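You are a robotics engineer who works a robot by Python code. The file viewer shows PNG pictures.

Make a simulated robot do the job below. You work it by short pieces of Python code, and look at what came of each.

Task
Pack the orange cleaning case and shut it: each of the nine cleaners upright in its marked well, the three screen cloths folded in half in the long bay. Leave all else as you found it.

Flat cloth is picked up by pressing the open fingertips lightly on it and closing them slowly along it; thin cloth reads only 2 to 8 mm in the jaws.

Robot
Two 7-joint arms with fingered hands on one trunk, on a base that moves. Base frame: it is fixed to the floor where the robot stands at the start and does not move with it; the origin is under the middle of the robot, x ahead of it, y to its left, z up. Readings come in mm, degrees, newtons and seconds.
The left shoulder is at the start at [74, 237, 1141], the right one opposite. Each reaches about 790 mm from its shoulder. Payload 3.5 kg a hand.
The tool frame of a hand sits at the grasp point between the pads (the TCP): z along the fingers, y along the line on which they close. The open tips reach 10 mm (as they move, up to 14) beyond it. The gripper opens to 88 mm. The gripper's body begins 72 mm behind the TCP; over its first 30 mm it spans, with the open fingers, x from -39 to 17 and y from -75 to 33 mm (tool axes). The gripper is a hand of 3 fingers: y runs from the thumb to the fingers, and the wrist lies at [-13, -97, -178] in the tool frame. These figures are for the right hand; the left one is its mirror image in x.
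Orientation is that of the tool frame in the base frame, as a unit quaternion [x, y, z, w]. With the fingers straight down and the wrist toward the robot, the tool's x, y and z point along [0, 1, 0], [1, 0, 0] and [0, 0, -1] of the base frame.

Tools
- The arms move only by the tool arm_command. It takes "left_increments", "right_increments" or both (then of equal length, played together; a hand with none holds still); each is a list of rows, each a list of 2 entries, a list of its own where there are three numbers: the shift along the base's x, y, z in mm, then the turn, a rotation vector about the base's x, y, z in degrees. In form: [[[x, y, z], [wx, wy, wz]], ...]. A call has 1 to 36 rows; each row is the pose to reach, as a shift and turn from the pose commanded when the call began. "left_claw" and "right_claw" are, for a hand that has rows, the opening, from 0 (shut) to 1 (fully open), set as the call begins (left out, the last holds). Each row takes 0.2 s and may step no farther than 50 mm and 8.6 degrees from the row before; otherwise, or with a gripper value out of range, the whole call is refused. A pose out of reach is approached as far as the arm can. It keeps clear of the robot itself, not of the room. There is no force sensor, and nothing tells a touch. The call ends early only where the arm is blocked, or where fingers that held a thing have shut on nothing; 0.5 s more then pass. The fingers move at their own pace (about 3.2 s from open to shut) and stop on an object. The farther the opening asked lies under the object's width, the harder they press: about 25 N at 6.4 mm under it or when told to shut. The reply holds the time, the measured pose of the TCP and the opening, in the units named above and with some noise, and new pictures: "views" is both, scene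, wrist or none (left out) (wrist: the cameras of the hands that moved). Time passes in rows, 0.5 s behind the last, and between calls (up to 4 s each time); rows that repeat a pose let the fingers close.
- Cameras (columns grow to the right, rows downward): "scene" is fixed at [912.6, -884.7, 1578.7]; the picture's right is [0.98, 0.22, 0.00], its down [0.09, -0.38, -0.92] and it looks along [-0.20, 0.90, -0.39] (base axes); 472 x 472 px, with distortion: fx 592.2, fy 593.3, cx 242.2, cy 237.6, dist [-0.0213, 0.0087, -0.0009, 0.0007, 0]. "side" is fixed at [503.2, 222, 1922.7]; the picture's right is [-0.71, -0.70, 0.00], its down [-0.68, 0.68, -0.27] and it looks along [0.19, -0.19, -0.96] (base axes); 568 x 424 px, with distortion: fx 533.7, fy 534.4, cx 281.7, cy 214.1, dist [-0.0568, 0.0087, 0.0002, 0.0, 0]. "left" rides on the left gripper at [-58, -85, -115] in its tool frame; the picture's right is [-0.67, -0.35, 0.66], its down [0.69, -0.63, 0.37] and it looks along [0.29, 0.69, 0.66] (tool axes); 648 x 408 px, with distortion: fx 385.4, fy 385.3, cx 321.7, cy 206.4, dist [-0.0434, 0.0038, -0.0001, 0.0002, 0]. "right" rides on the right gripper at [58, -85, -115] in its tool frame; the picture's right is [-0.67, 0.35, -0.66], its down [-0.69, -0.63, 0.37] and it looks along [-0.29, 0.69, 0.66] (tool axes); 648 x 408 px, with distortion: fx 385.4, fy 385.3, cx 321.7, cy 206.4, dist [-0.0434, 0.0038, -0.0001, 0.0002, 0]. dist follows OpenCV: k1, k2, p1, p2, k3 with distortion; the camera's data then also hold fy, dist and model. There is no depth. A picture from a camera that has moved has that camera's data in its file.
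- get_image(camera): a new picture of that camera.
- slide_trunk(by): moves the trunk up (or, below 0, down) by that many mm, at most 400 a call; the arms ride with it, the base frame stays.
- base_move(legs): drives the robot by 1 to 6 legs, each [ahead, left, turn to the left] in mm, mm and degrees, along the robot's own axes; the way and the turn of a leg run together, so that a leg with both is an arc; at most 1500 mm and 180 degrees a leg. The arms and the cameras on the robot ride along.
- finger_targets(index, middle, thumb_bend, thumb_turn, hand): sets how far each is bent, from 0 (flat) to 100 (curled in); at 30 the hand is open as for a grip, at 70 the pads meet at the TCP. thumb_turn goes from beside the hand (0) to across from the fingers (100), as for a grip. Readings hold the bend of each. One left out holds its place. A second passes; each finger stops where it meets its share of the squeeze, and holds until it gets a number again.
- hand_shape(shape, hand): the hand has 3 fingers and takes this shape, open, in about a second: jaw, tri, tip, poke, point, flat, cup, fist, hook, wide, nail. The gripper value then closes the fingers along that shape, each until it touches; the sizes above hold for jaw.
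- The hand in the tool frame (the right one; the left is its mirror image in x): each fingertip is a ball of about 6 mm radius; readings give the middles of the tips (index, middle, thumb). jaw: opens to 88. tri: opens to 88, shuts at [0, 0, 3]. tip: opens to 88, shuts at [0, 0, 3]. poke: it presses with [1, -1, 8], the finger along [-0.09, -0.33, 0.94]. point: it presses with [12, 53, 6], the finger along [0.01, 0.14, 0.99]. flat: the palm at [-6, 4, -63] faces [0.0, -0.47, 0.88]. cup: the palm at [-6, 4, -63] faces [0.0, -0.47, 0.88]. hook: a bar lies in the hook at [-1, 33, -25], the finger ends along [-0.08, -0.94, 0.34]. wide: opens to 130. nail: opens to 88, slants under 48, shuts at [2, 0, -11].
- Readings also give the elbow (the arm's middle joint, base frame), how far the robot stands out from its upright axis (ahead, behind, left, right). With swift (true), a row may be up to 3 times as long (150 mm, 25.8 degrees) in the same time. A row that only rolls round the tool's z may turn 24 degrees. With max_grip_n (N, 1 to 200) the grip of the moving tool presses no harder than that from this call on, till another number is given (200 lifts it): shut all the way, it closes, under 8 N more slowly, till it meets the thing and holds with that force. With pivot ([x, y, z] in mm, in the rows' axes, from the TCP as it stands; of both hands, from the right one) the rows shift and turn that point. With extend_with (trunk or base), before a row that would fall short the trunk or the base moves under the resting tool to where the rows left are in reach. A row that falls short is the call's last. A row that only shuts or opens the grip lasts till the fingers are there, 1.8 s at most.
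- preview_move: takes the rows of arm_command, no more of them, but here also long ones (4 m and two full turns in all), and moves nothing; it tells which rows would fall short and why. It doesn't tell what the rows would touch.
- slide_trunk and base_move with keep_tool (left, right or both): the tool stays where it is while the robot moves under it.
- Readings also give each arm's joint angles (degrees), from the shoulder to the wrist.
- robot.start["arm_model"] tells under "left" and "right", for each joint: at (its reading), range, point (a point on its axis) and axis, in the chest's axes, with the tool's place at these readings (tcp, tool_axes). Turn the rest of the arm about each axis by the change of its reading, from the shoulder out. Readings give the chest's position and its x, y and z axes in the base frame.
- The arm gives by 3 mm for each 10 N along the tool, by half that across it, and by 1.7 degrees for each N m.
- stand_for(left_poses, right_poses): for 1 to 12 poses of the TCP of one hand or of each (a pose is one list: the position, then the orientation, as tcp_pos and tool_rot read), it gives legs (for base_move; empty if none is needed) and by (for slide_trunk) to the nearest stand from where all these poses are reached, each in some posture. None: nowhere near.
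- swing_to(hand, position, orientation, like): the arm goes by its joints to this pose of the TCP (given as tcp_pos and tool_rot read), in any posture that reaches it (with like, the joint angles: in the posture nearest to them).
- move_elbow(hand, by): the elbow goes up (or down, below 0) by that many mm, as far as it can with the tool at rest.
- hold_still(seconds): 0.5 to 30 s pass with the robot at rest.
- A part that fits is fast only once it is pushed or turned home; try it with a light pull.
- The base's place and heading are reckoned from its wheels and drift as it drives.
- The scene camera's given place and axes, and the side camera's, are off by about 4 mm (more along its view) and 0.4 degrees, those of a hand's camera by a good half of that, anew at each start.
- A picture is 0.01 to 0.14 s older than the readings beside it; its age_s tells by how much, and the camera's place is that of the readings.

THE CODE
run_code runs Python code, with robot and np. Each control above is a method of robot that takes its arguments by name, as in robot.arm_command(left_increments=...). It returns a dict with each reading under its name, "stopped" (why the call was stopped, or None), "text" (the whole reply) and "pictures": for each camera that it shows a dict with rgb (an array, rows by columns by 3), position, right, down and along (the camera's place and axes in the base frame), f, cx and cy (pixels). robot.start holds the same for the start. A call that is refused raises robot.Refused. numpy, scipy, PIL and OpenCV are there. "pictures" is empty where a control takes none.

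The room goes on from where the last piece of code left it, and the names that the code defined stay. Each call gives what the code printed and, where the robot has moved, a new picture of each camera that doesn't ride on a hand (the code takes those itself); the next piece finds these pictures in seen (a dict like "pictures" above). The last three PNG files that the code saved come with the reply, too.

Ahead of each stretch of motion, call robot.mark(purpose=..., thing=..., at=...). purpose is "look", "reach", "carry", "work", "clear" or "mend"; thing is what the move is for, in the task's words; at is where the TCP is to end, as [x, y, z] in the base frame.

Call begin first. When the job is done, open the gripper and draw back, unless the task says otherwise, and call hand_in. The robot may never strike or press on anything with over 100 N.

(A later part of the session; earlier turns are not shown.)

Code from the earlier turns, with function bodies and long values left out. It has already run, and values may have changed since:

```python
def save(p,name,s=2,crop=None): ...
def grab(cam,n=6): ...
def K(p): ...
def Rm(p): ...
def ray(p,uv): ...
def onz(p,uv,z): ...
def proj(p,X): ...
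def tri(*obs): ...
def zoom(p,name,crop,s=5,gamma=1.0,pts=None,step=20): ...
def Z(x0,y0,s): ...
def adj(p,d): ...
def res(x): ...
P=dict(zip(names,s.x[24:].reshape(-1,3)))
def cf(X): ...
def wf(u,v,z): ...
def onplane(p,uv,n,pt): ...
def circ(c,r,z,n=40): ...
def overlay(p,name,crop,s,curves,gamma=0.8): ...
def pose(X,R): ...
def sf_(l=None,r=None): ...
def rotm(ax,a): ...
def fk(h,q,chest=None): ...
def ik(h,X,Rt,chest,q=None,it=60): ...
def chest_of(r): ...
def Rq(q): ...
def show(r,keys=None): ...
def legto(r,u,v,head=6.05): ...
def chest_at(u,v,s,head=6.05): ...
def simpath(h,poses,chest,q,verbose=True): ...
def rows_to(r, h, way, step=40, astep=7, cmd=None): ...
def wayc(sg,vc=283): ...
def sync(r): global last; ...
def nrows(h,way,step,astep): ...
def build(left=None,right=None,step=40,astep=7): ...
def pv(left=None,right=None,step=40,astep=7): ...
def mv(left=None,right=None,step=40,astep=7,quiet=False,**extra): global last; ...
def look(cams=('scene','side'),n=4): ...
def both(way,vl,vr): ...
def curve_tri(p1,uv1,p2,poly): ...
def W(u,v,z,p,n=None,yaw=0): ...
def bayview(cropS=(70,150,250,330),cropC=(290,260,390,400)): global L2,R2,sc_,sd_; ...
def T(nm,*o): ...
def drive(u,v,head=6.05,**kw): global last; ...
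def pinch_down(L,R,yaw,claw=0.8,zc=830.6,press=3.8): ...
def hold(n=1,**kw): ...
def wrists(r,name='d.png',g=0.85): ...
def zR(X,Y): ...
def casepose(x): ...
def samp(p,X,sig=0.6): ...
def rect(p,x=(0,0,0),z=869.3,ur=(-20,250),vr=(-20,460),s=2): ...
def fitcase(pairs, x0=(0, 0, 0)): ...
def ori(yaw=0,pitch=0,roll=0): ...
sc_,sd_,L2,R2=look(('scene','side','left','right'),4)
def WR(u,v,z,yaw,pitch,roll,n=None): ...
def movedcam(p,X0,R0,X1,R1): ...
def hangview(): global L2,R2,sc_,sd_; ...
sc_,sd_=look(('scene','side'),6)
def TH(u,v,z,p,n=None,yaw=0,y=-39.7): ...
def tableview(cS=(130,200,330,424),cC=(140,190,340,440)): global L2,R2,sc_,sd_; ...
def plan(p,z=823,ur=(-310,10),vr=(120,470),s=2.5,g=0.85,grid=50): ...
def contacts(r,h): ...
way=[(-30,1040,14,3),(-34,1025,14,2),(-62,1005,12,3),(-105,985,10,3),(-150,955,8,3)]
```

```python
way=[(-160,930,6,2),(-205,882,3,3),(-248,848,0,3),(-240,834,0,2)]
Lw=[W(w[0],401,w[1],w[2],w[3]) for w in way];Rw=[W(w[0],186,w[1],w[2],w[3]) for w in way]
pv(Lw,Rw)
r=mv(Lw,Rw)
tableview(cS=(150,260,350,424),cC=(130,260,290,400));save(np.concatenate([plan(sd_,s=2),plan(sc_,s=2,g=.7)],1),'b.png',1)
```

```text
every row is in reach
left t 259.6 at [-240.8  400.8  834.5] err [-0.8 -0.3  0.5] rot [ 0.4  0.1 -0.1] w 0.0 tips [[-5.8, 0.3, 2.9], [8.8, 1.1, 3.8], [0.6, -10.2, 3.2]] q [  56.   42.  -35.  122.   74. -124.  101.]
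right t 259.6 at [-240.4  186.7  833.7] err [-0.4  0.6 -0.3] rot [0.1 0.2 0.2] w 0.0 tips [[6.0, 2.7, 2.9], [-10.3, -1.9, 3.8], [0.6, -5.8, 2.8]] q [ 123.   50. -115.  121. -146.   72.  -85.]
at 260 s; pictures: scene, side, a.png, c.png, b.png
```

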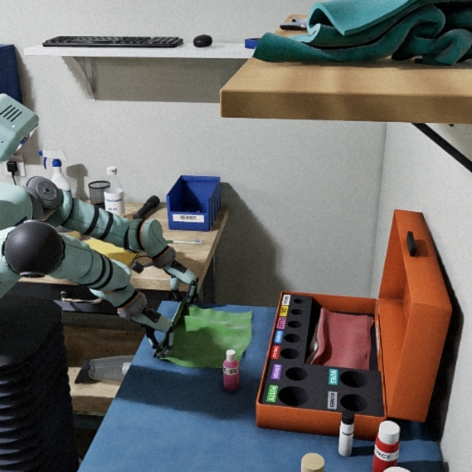

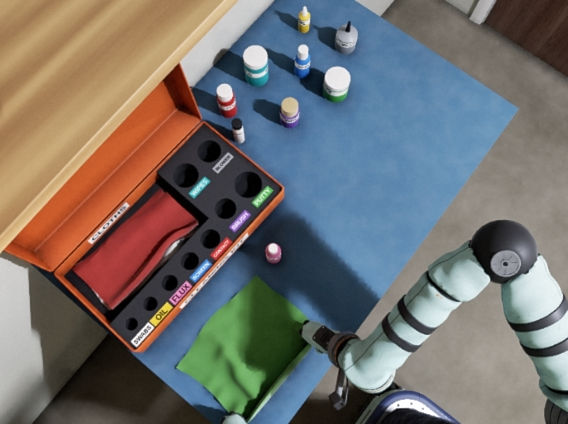

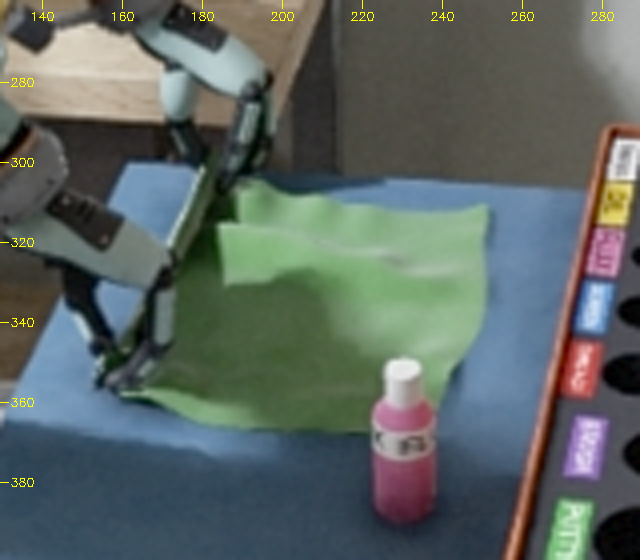

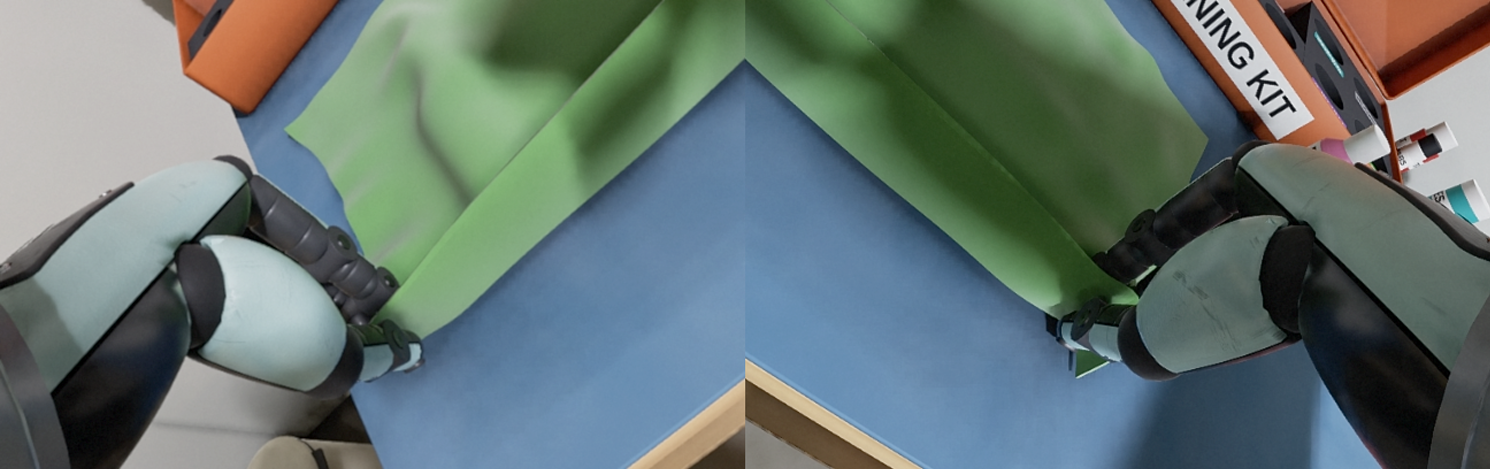

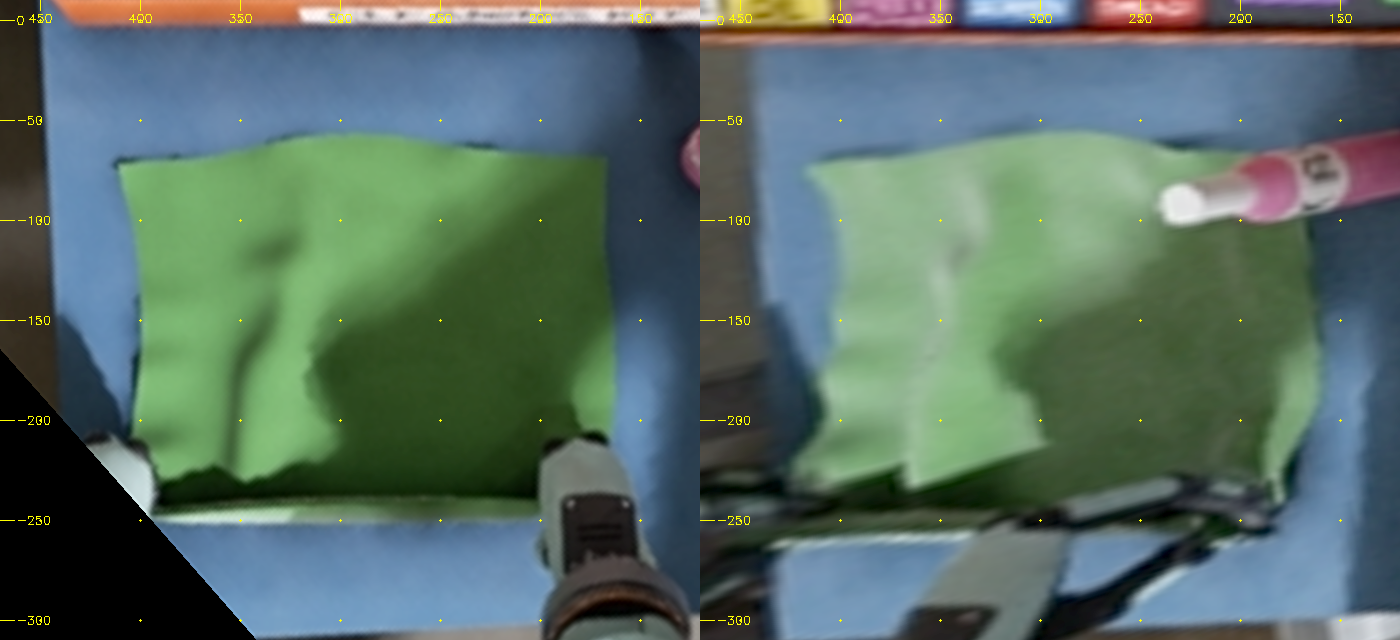

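```python
robot.mark(purpose='mend',thing='green screen cloth: flatten its near edge',at=[float(x) for x in wf(-222,186,829)])
r=mv([W(-240,401,827.6,0,2)],[W(-240,186,828.4,0,2)])
r=mv([W(-240,401,827.6,0,1),W(-222,401,827.6,0,8)],[W(-240,186,828.4,0,1),W(-222,186,828.4,0,8)],left_claw=0.55,right_claw=0.55)
tableview(cS=(150,260,350,424),cC=(130,260,290,400));save(np.concatenate([plan(sd_,s=2),plan(sc_,s=2,g=.7)],1),'b.png',1)
```

```text
left t 260.5 at [-240.7  401.2  831.7] err [-0.8  0.1  4.1] rot [ 0.4  0.1 -0.1] w 0.0 tips [[-5.8, 0.3, 2.9], [8.8, 1.1, 3.8], [0.7, -8.7, 2.7]] q [  55.   42.  -36.  122.   73. -122.  100.]
right t 260.5 at [-240.9  186.8  832.7] err [-0.9  0.7  4.3] rot [0.2 0.1 0.2] w 0.0 tips [[6.0, 2.7, 2.9], [-10.3, -1.9, 3.8], [0.7, -5.6, 2.2]] q [ 122.   49. -115.  121. -146.   72.  -85.]
left t 263.6 at [-223.6  400.8  830.1] err [-1.6 -0.3  2.5] rot [ 0.2 -0.1 -0.2] w 48.0 tips [[-4.7, 30.2, 2.3], [9.2, 29.6, 3.3], [-0.3, -31.3, 1.8]] q [  56.   41.  -35.  118.   71. -119.   96.]
right t 263.6 at [-224.1  186.6  830.2] err [-2.2  0.5  1.8] rot [0.2 0.  0.2] w 48.4 tips [[3.7, 28.9, 3.3], [-10.4, 27.6, 2.7], [0.4, -30.5, 3.0]] q [ 122.   49. -115.  117. -145.   70.  -87.]
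at 264 s; pictures: scene, side, a.png, c.png, b.png
```

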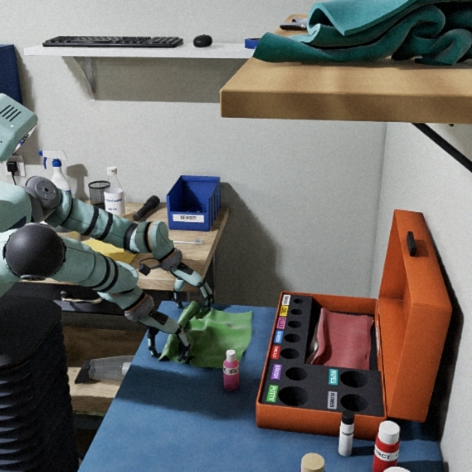

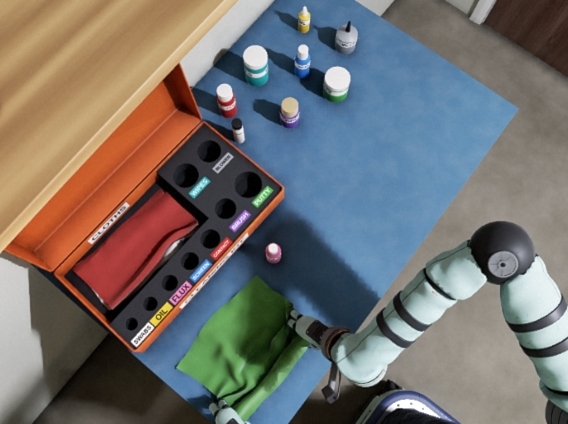

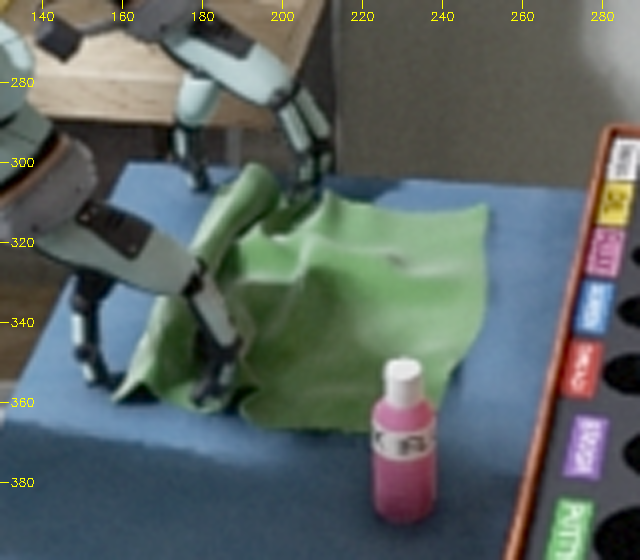

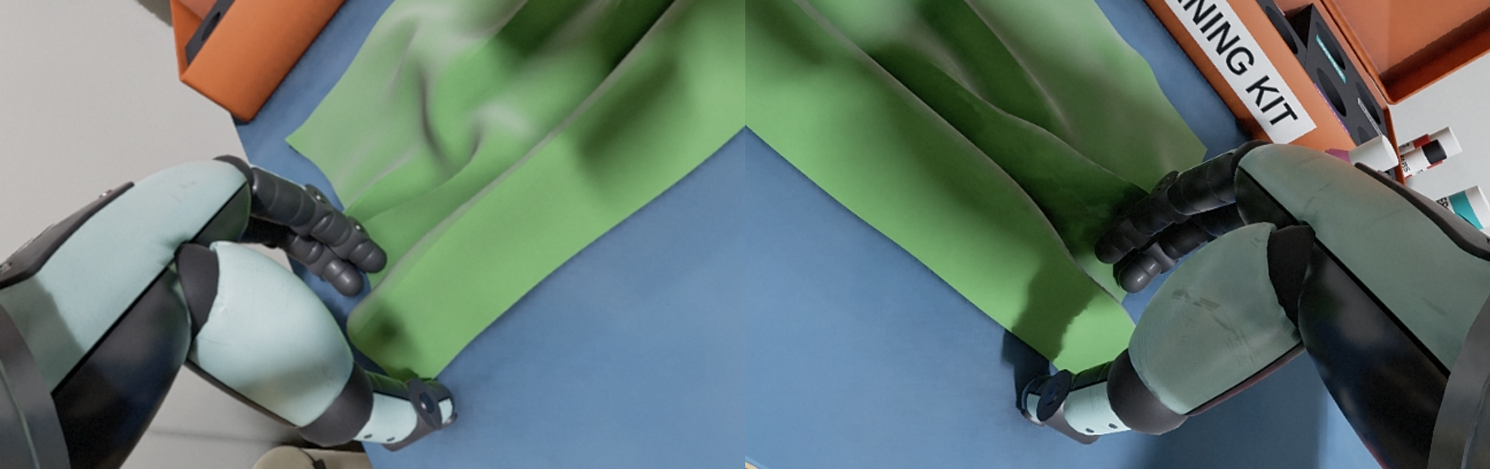

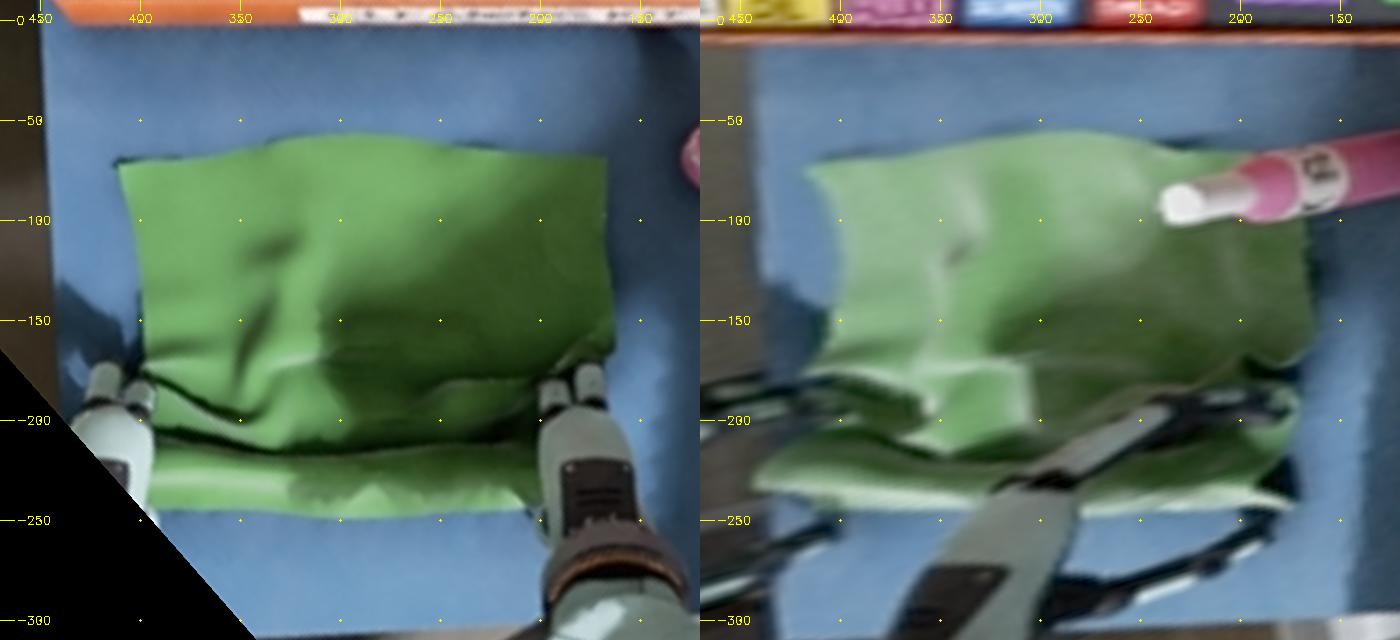

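```python
robot.mark(purpose='reach',thing='green screen cloth: its midline',at=[float(x) for x in wf(-185,186,880)])
r=mv([W(-222,401,860,0,2),W(-195,392,885,0,2)],[W(-222,186,860,0,2),W(-195,180,885,0,2)])
tableview(cS=(150,260,350,424),cC=(130,260,290,400));save(np.concatenate([plan(L2,s=2),plan(R2,s=2)],1),'b.png',1)
zoom(sc_,'a.png',(150,295,260,375),10,0.7,step=10)
for a_,b_ in (('FL','FR'),('NL','NR'),('FL','NL'),('FR','NR')): print(a_,b_,np.linalg.norm(P['white_'+a_]-P['white_'+b_]))
print(np.linalg.norm(P['red_FL']-P['red_NL']),np.linalg.norm(P['red_FL']-P['red_FR']))
```

```text
left t 265.0 at [-195.6  391.4  885.9] err [-0.6 -0.6  0.9] rot [ 0.4  0.3 -0.1] w 48.8 tips [[-4.7, 30.9, 3.9], [9.2, 29.6, 3.3], [-0.3, -31.3, 1.8]] q [  66.   40.  -34.  112.   81. -126.   99.]
right t 265.0 at [-195.5  180.4  885.2] err [-0.5  0.3  0.2] rot [0.1 0.2 0.2] w 49.9 tips [[5.1, 29.5, 4.3], [-9.9, 30.7, 2.9], [-0.4, -31.4, 2.1]] q [ 127.   53. -113.  113. -134.   68.  -98.]
FL FR 250.1812875336145
NL NR 249.00380301609528
FL NL 253.77710038041474
FR NR 252.3997118001721
252.00322303645507 247.66797936878183
at 265 s; pictures: scene, side, c.png, b.png, a.png
```

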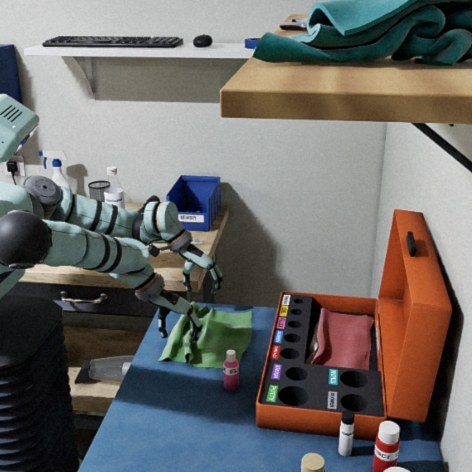

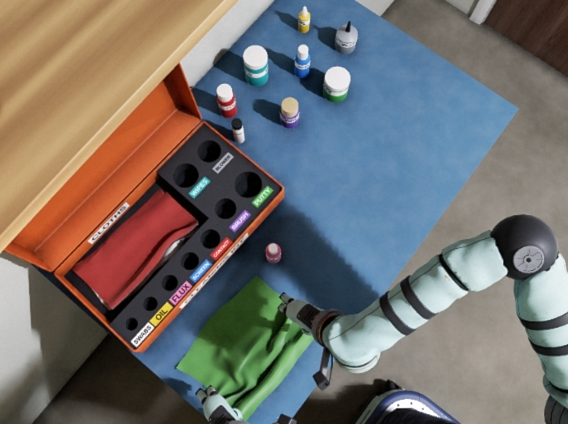

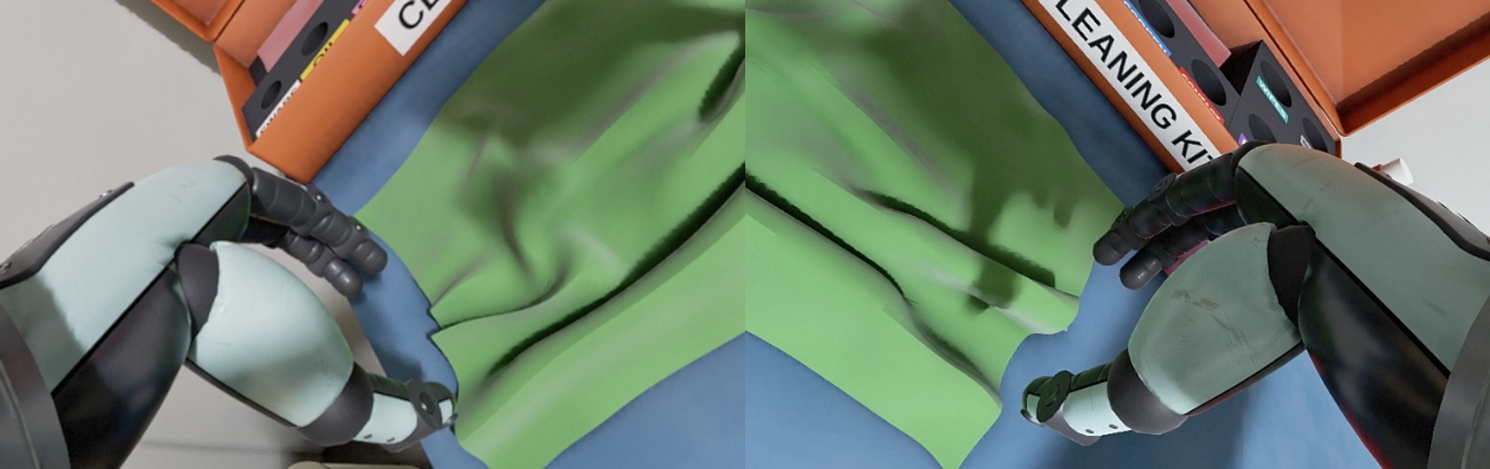

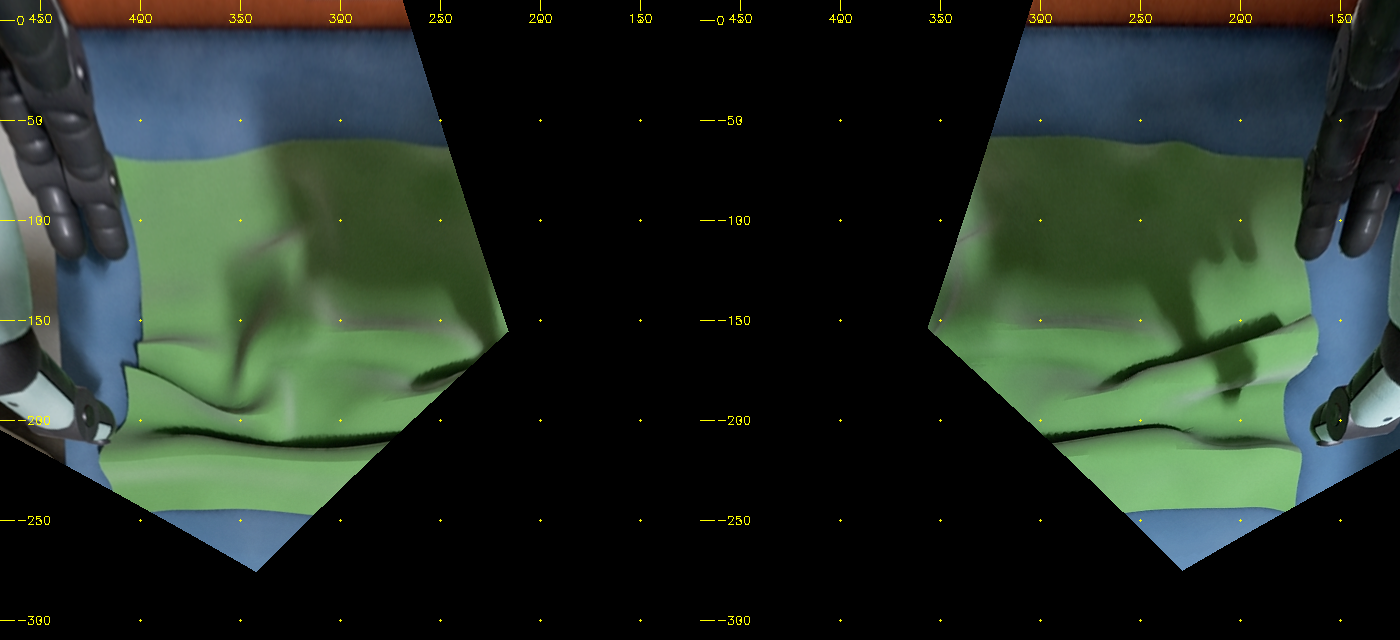

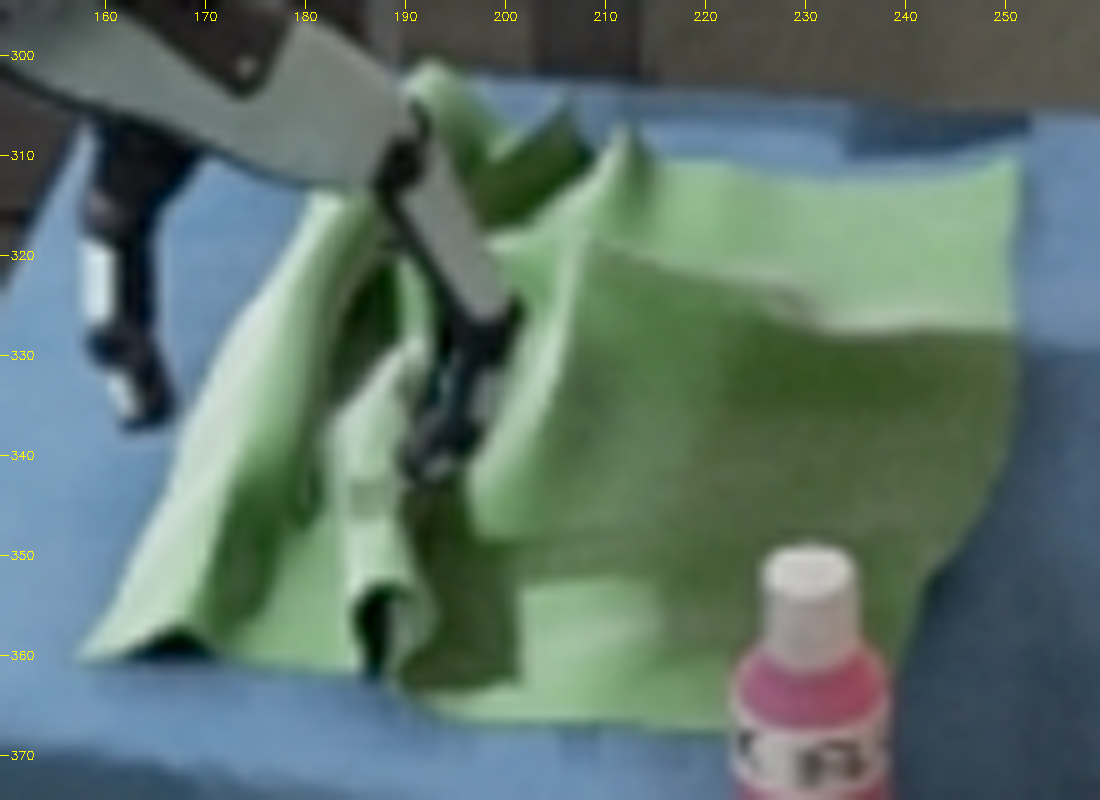

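```python
robot.mark(purpose='work',thing='green screen cloth: gather its midline',at=[float(x) for x in wf(-157,190,828)])
Lw=[W(-170,382,860,0,2),W(-170,381,838,0,2)];Rw=[W(-157,189,860,0,2),W(-157,190,838,0,2)]
r=mv(Lw,Rw,left_claw=0.69,right_claw=0.63)
ol=r['left_tcp_pos'][2]-838;orr=r['right_tcp_pos'][2]-838
r=mv([W(-170,381,827.4-ol,0,2)],[W(-157,190,827.4-orr,0,2)])
r=hold(7,left_claw=0.2,right_claw=0.2)
tableview(cS=(150,260,350,424),cC=(130,260,290,400));save(np.concatenate([plan(sd_,s=2),plan(sc_,s=2,g=.7)],1),'b.png',1)
zoom(sc_,'a.png',(150,285,260,375),10,0.7,step=10)
```

```text
left t 266.3 at [-169.9  381.   838.1] err [0.1 0.  0.1] rot [ 0.4  0.1 -0.1] w 58.9 tips [[-5.4, 36.3, 4.1], [8.9, 36.2, 2.5], [-0.3, -36.5, 2.1]] q [  63.   36.  -36.  105.   68. -114.   90.]
right t 266.3 at [-157.2  190.3  837.2] err [-0.2  0.2 -0.8] rot [0.1 0.2 0.2] w 55.8 tips [[4.9, 34.0, 4.2], [-10.7, 32.8, 2.4], [-0.4, -33.4, 3.1]] q [ 120.   47. -113.  102. -136.   63.  -98.]
left t 267.2 at [-170.5  381.1  829.9] err [-0.5  0.   2.6] rot [ 0.2 -0.1 -0.1] w 58.9 tips [[-5.0, 36.4, 2.5], [8.9, 36.2, 2.5], [-0.3, -36.5, 2.1]] q [  62.   36.  -37.  104.   66. -113.   89.]
right t 267.2 at [-157.4  190.8  830.2] err [-0.4  0.7  2. ] rot [0.2 0.  0.2] w 55.8 tips [[4.9, 34.0, 4.2], [-10.2, 33.8, 3.3], [-0.4, -33.4, 3.1]] q [ 119.   46. -113.  102. -137.   63.  -97.]
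left t 269.9 at [-170.1  379.9  830.2] err [ 0.  -1.1  2.9] rot [ 0.2 -0.1 -0.1] w 11.7 tips [[-5.2, 5.0, 3.2], [8.9, 16.2, 3.4], [1.1, -8.1, 1.0]] q [  62.   36.  -37.  104.   67. -113.   89.]
right t 269.9 at [-157.1  191.   830.3] err [-0.1  0.9  2.1] rot [0.2 0.1 0.2] w 6.6 tips [[4.9, 3.0, 3.6], [-9.2, 13.1, 2.9], [-2.5, -9.2, 1.5]] q [ 119.   46. -113.  102. -137.   63.  -97.]
at 270 s; pictures: scene, side, c.png, b.png, a.png
```

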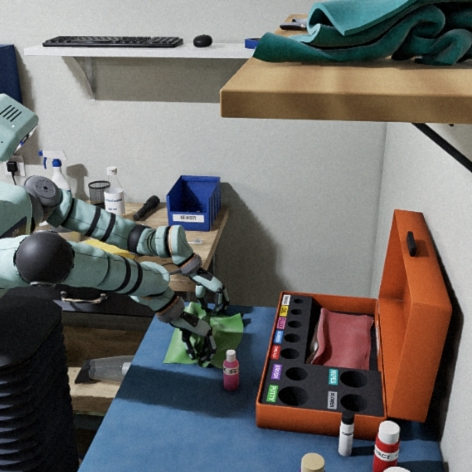

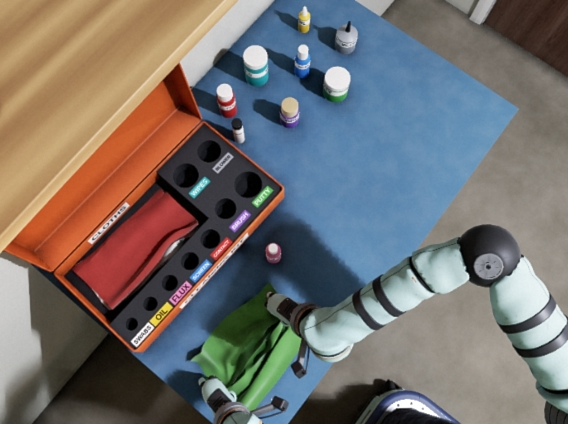

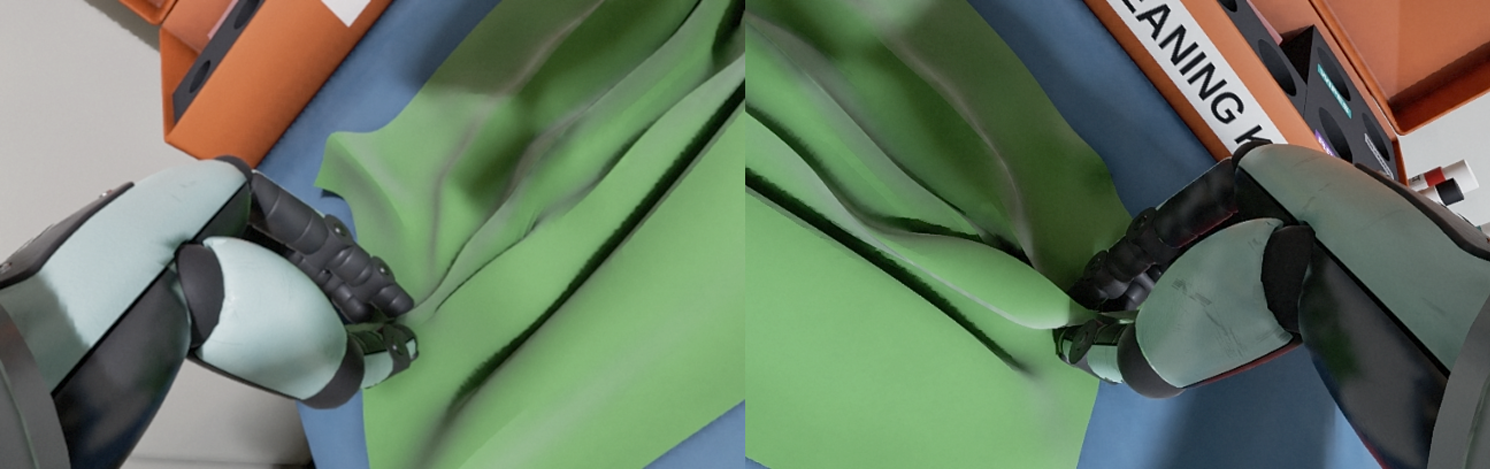

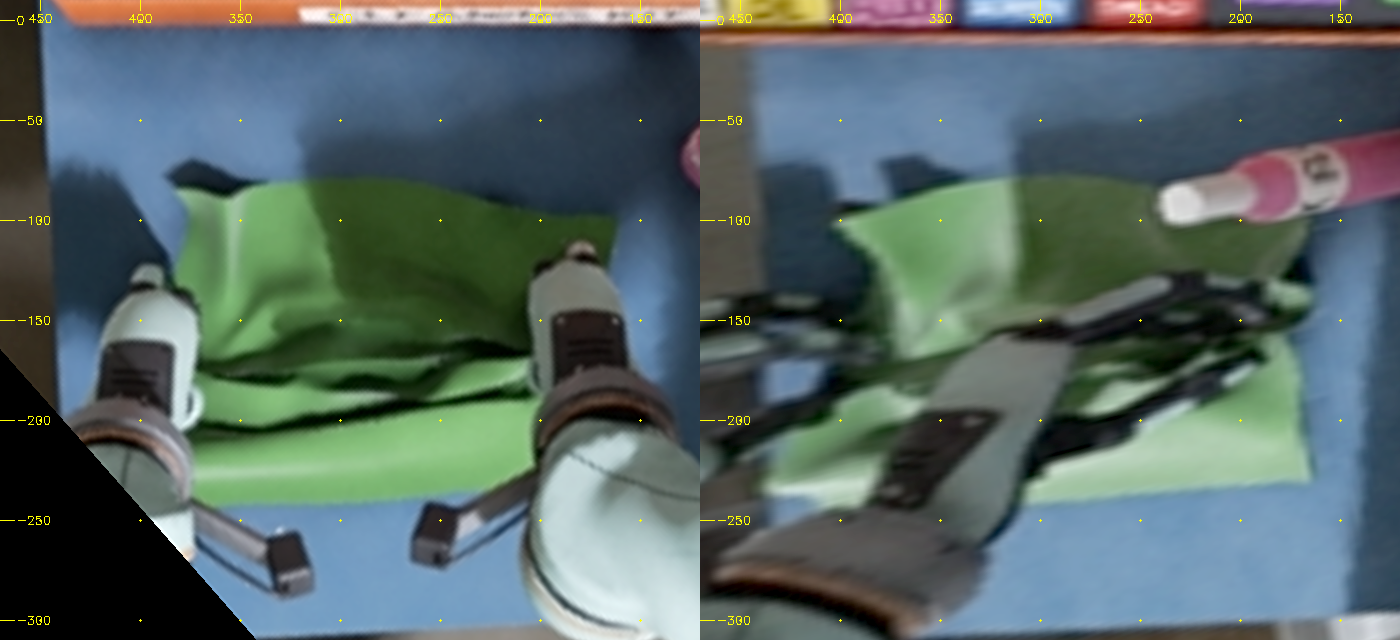

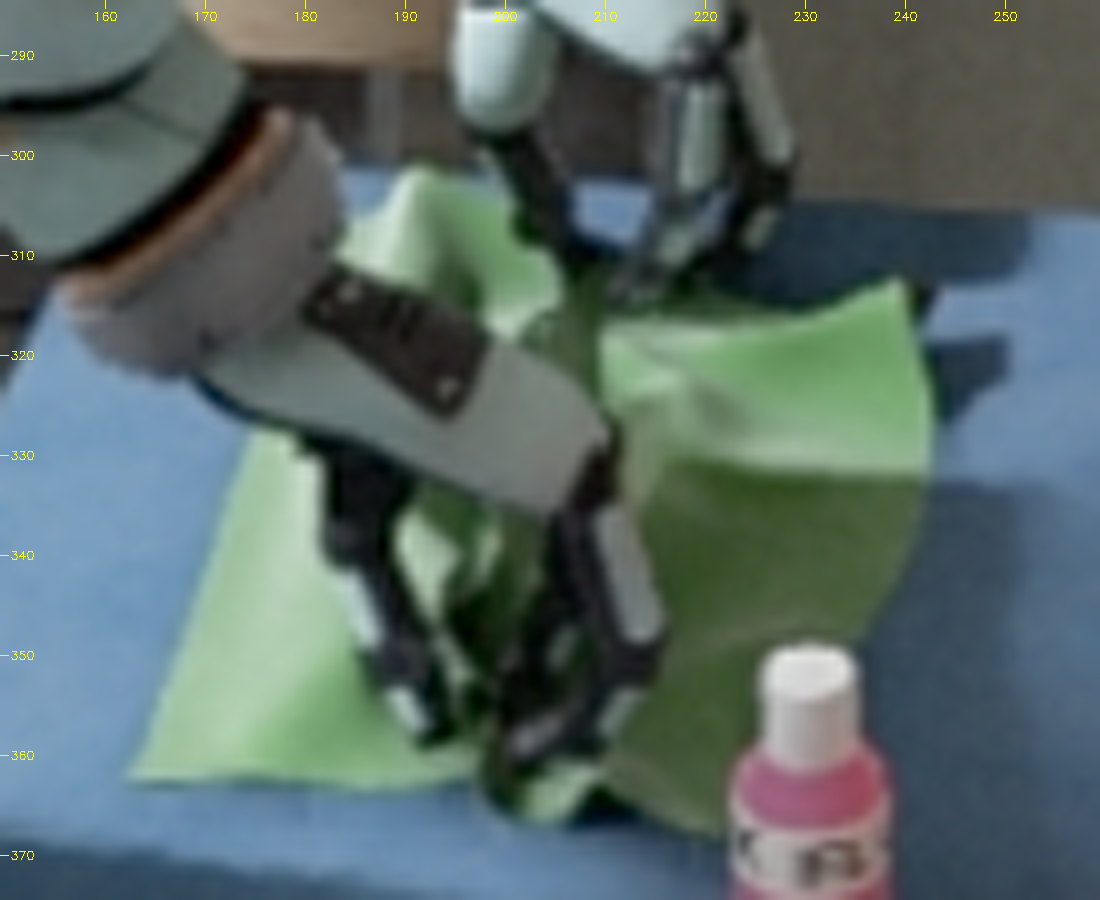

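```python
r=hold(5,left_claw=0,right_claw=0)
robot.mark(purpose='carry',thing='green screen cloth',at=[float(x) for x in wf(-150,190,985)])
r=mv([W(-168,382,850,0,2),W(-150,384,985,6,5)],[W(-157,190,850,0,2),W(-150,190,985,6,5)])
tableview(cS=(150,260,350,424),cC=(150,230,270,370))
```

```text
left t 271.6 at [-169.9  381.6  830.5] err [0.1 0.6 3.2] rot [ 0.2 -0.1  0. ] w 2.7 tips [[-5.5, 4.7, 3.7], [9.2, 7.2, 1.6], [0.8, -3.7, -0.2]] q [  62.   36.  -37.  104.   67. -113.   89.]
right t 271.6 at [-157.3  191.3  831.1] err [-0.3  1.2  2.9] rot [0.2 0.1 0.2] w 0.0 tips [[4.4, 2.8, 3.7], [-9.5, 7.4, 2.3], [-3.5, -7.4, 2.1]] q [ 119.   46. -113.  102. -137.   63.  -97.]
left t 274.0 at [-151.1  383.5  984.7] err [-1.1 -0.5 -0.3] rot [ 0.2  0.  -0.3] w 0.0 tips [[-5.2, 4.2, 4.3], [9.7, 7.0, 1.5], [1.1, -1.8, 0.6]] q [  79.   38.  -30.  103.   85. -128.   96.]
right t 274.0 at [-150.1  190.6  984.7] err [-0.1  0.6 -0.3] rot [-0.   0.5  0.2] w 0.0 tips [[4.4, 2.8, 3.7], [-8.6, 6.8, 2.3], [-1.9, -7.6, 1.8]] q [ 135.   54. -110.  104. -124.   70. -112.]
at 275 s; pictures: scene, side, a.png, b.png, c.png
```

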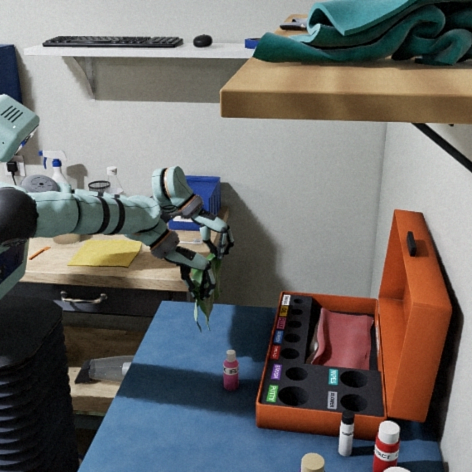

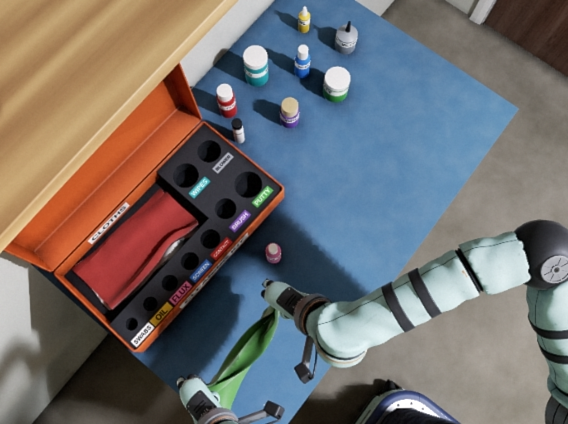

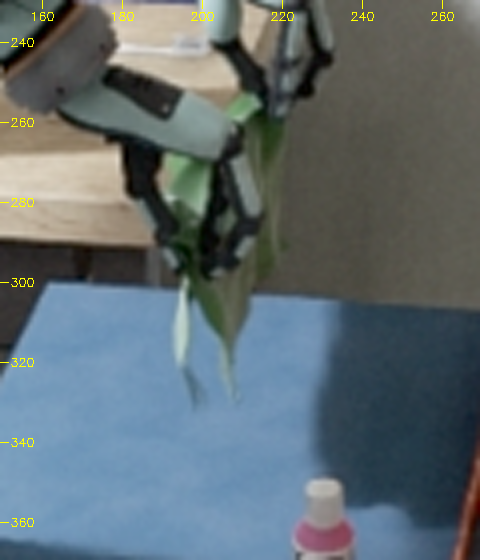

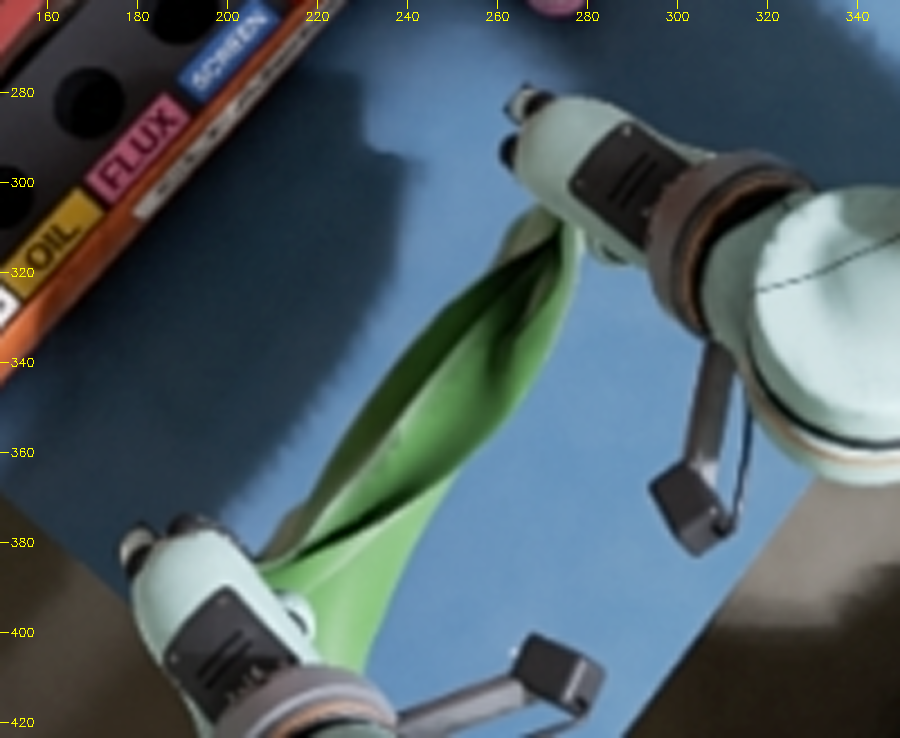

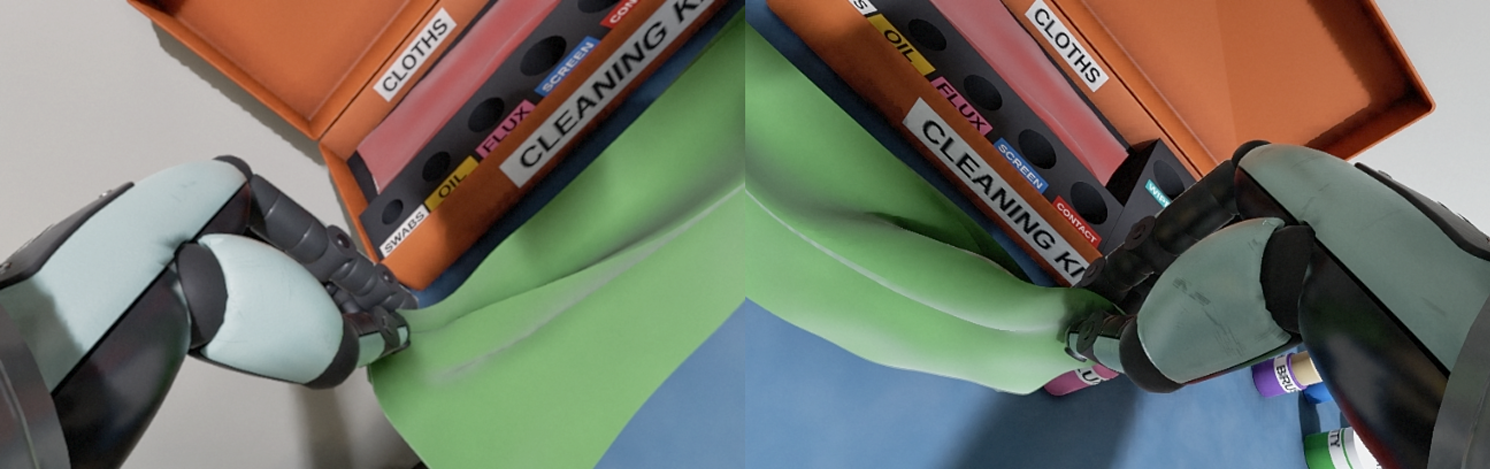

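```python
tableview(cS=(150,260,350,424),cC=(150,230,270,370))
es=[(249,365),(243,378),(236,393),(231,407)]
for uv in [(648,253),(600,305),(550,358),(518,405)]: print('near edge',curve_tri(L2,uv,sd_,es))
zoom(sc_,'a.png',(175,240,235,345),9,0.7,step=10)
for uv in [(648,160),(600,192),(540,225),(470,258)]: print('near crest',curve_tri(L2,uv,sd_,[(277,322),(272,337),(258,357),(240,371),(215,383)]))
```

```text
near edge (5.3, array([-186.7,  301.9,  927.8]))
near edge (0.2, array([-186.5,  320.8,  904.9]))
near edge (0.1, array([-195.4,  348.5,  917.7]))
near edge (0.2, array([-202.8,  369.2,  919.2]))
near crest (0.5, array([-188.,  287.,  976.]))
near crest (0.7, array([-185.2,  300.6,  974.1]))
near crest (0.3, array([-181.5,  318. ,  974.4]))
near crest (0.3, array([-171.9,  341.3,  970.3]))
at 276 s; pictures: b.png, c.png, a.png
```

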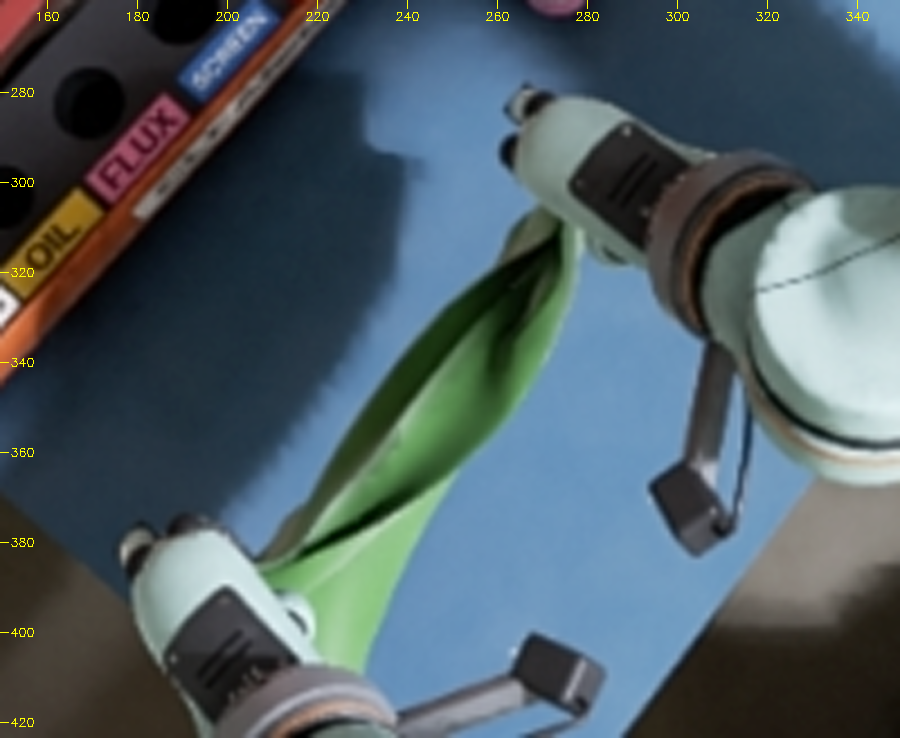

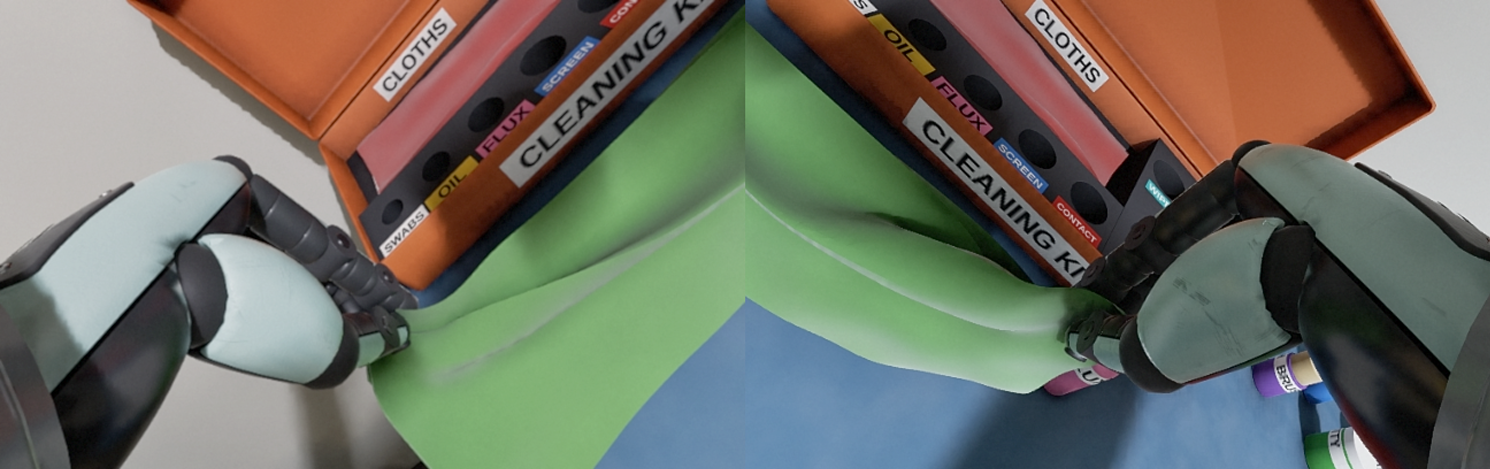

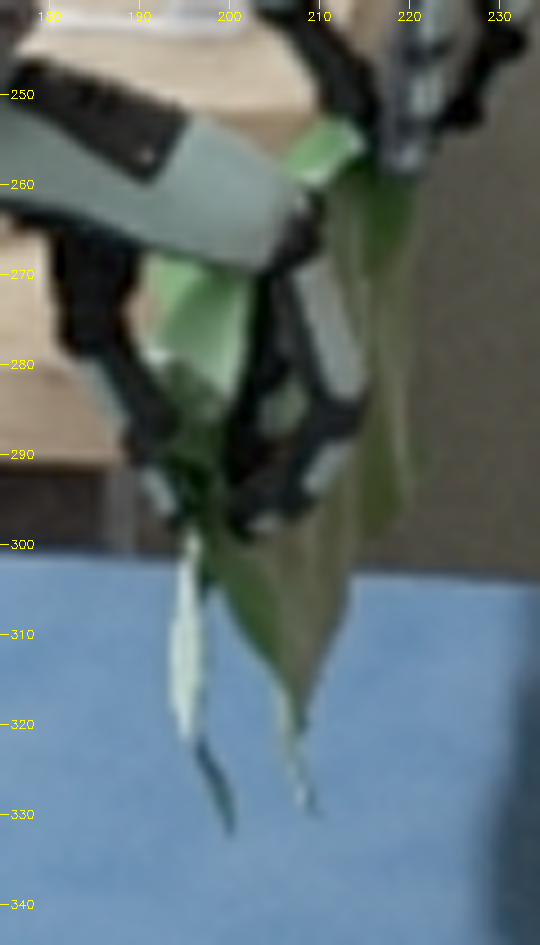

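```python
robot.mark(purpose='carry',thing='green screen cloth',at=[float(x) for x in wf(140,196,940)])
r=mv([W(-120,386,1010,14,2)],[W(-120,190,1010,14,2)])
r=robot.base_move(legs=[[155,0,0]]);sync(r);print(r['stopped'],r['robot x, y, heading'],cf(r['left_tcp_pos']),cf(r['right_tcp_pos']))
way=[(68,990,16,2),(72,966,16,2),(105,945,16,3),(135,942,16,2)]
Lw=[W(w[0],391,w[1],w[2],w[3]) for w in way];Rw=[W(w[0],195,w[1],w[2],w[3]) for w in way]
r=mv(Lw,Rw)
hangview()
```

```text
left t 276.7 at [-120.5  385.7 1009.6] err [-0.5 -0.4 -0.4] rot [ 0.3  0.  -0.3] w 0.0 tips [[-5.6, 3.9, 4.0], [9.7, 7.0, 1.5], [1.1, -1.8, 0.6]] q [  80.   38.  -29.  101.   73. -120.   87.]
right t 276.7 at [-119.6  190.5 1009.8] err [ 0.3  0.5 -0.2] rot [0.1 0.4 0.1] w 0.0 tips [[6.2, 2.6, 4.7], [-8.6, 6.8, 2.3], [-1.9, -7.6, 1.8]] q [ 137.   53. -111.  102. -131.   68. -107.]
None [123.9, 199.0, 6.3] [  34.   393.7 1010.3] [  34.5  198.5 1009.6]
left t 281.2 at [134.8 390.9 942.2] err [-0.2 -0.1  0.2] rot [ 0.3 -0.  -0.2] w 0.0 tips [[-6.3, 3.8, 4.2], [9.7, 7.0, 1.5], [1.1, -1.8, 0.6]] q [ 81.  31. -34.  75.  52. -88.  66.]
right t 281.2 at [135.  195.5 941.9] err [-0.1  0.5 -0.1] rot [ 0.2  0.1 -0. ] w 0.0 tips [[6.2, 2.6, 4.7], [-8.6, 6.8, 2.3], [-1.9, -7.6, 1.8]] q [ 122.   43. -111.   78. -133.   55. -109.]
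at 282 s; pictures: scene, side, a.png, b.png, c.png
```

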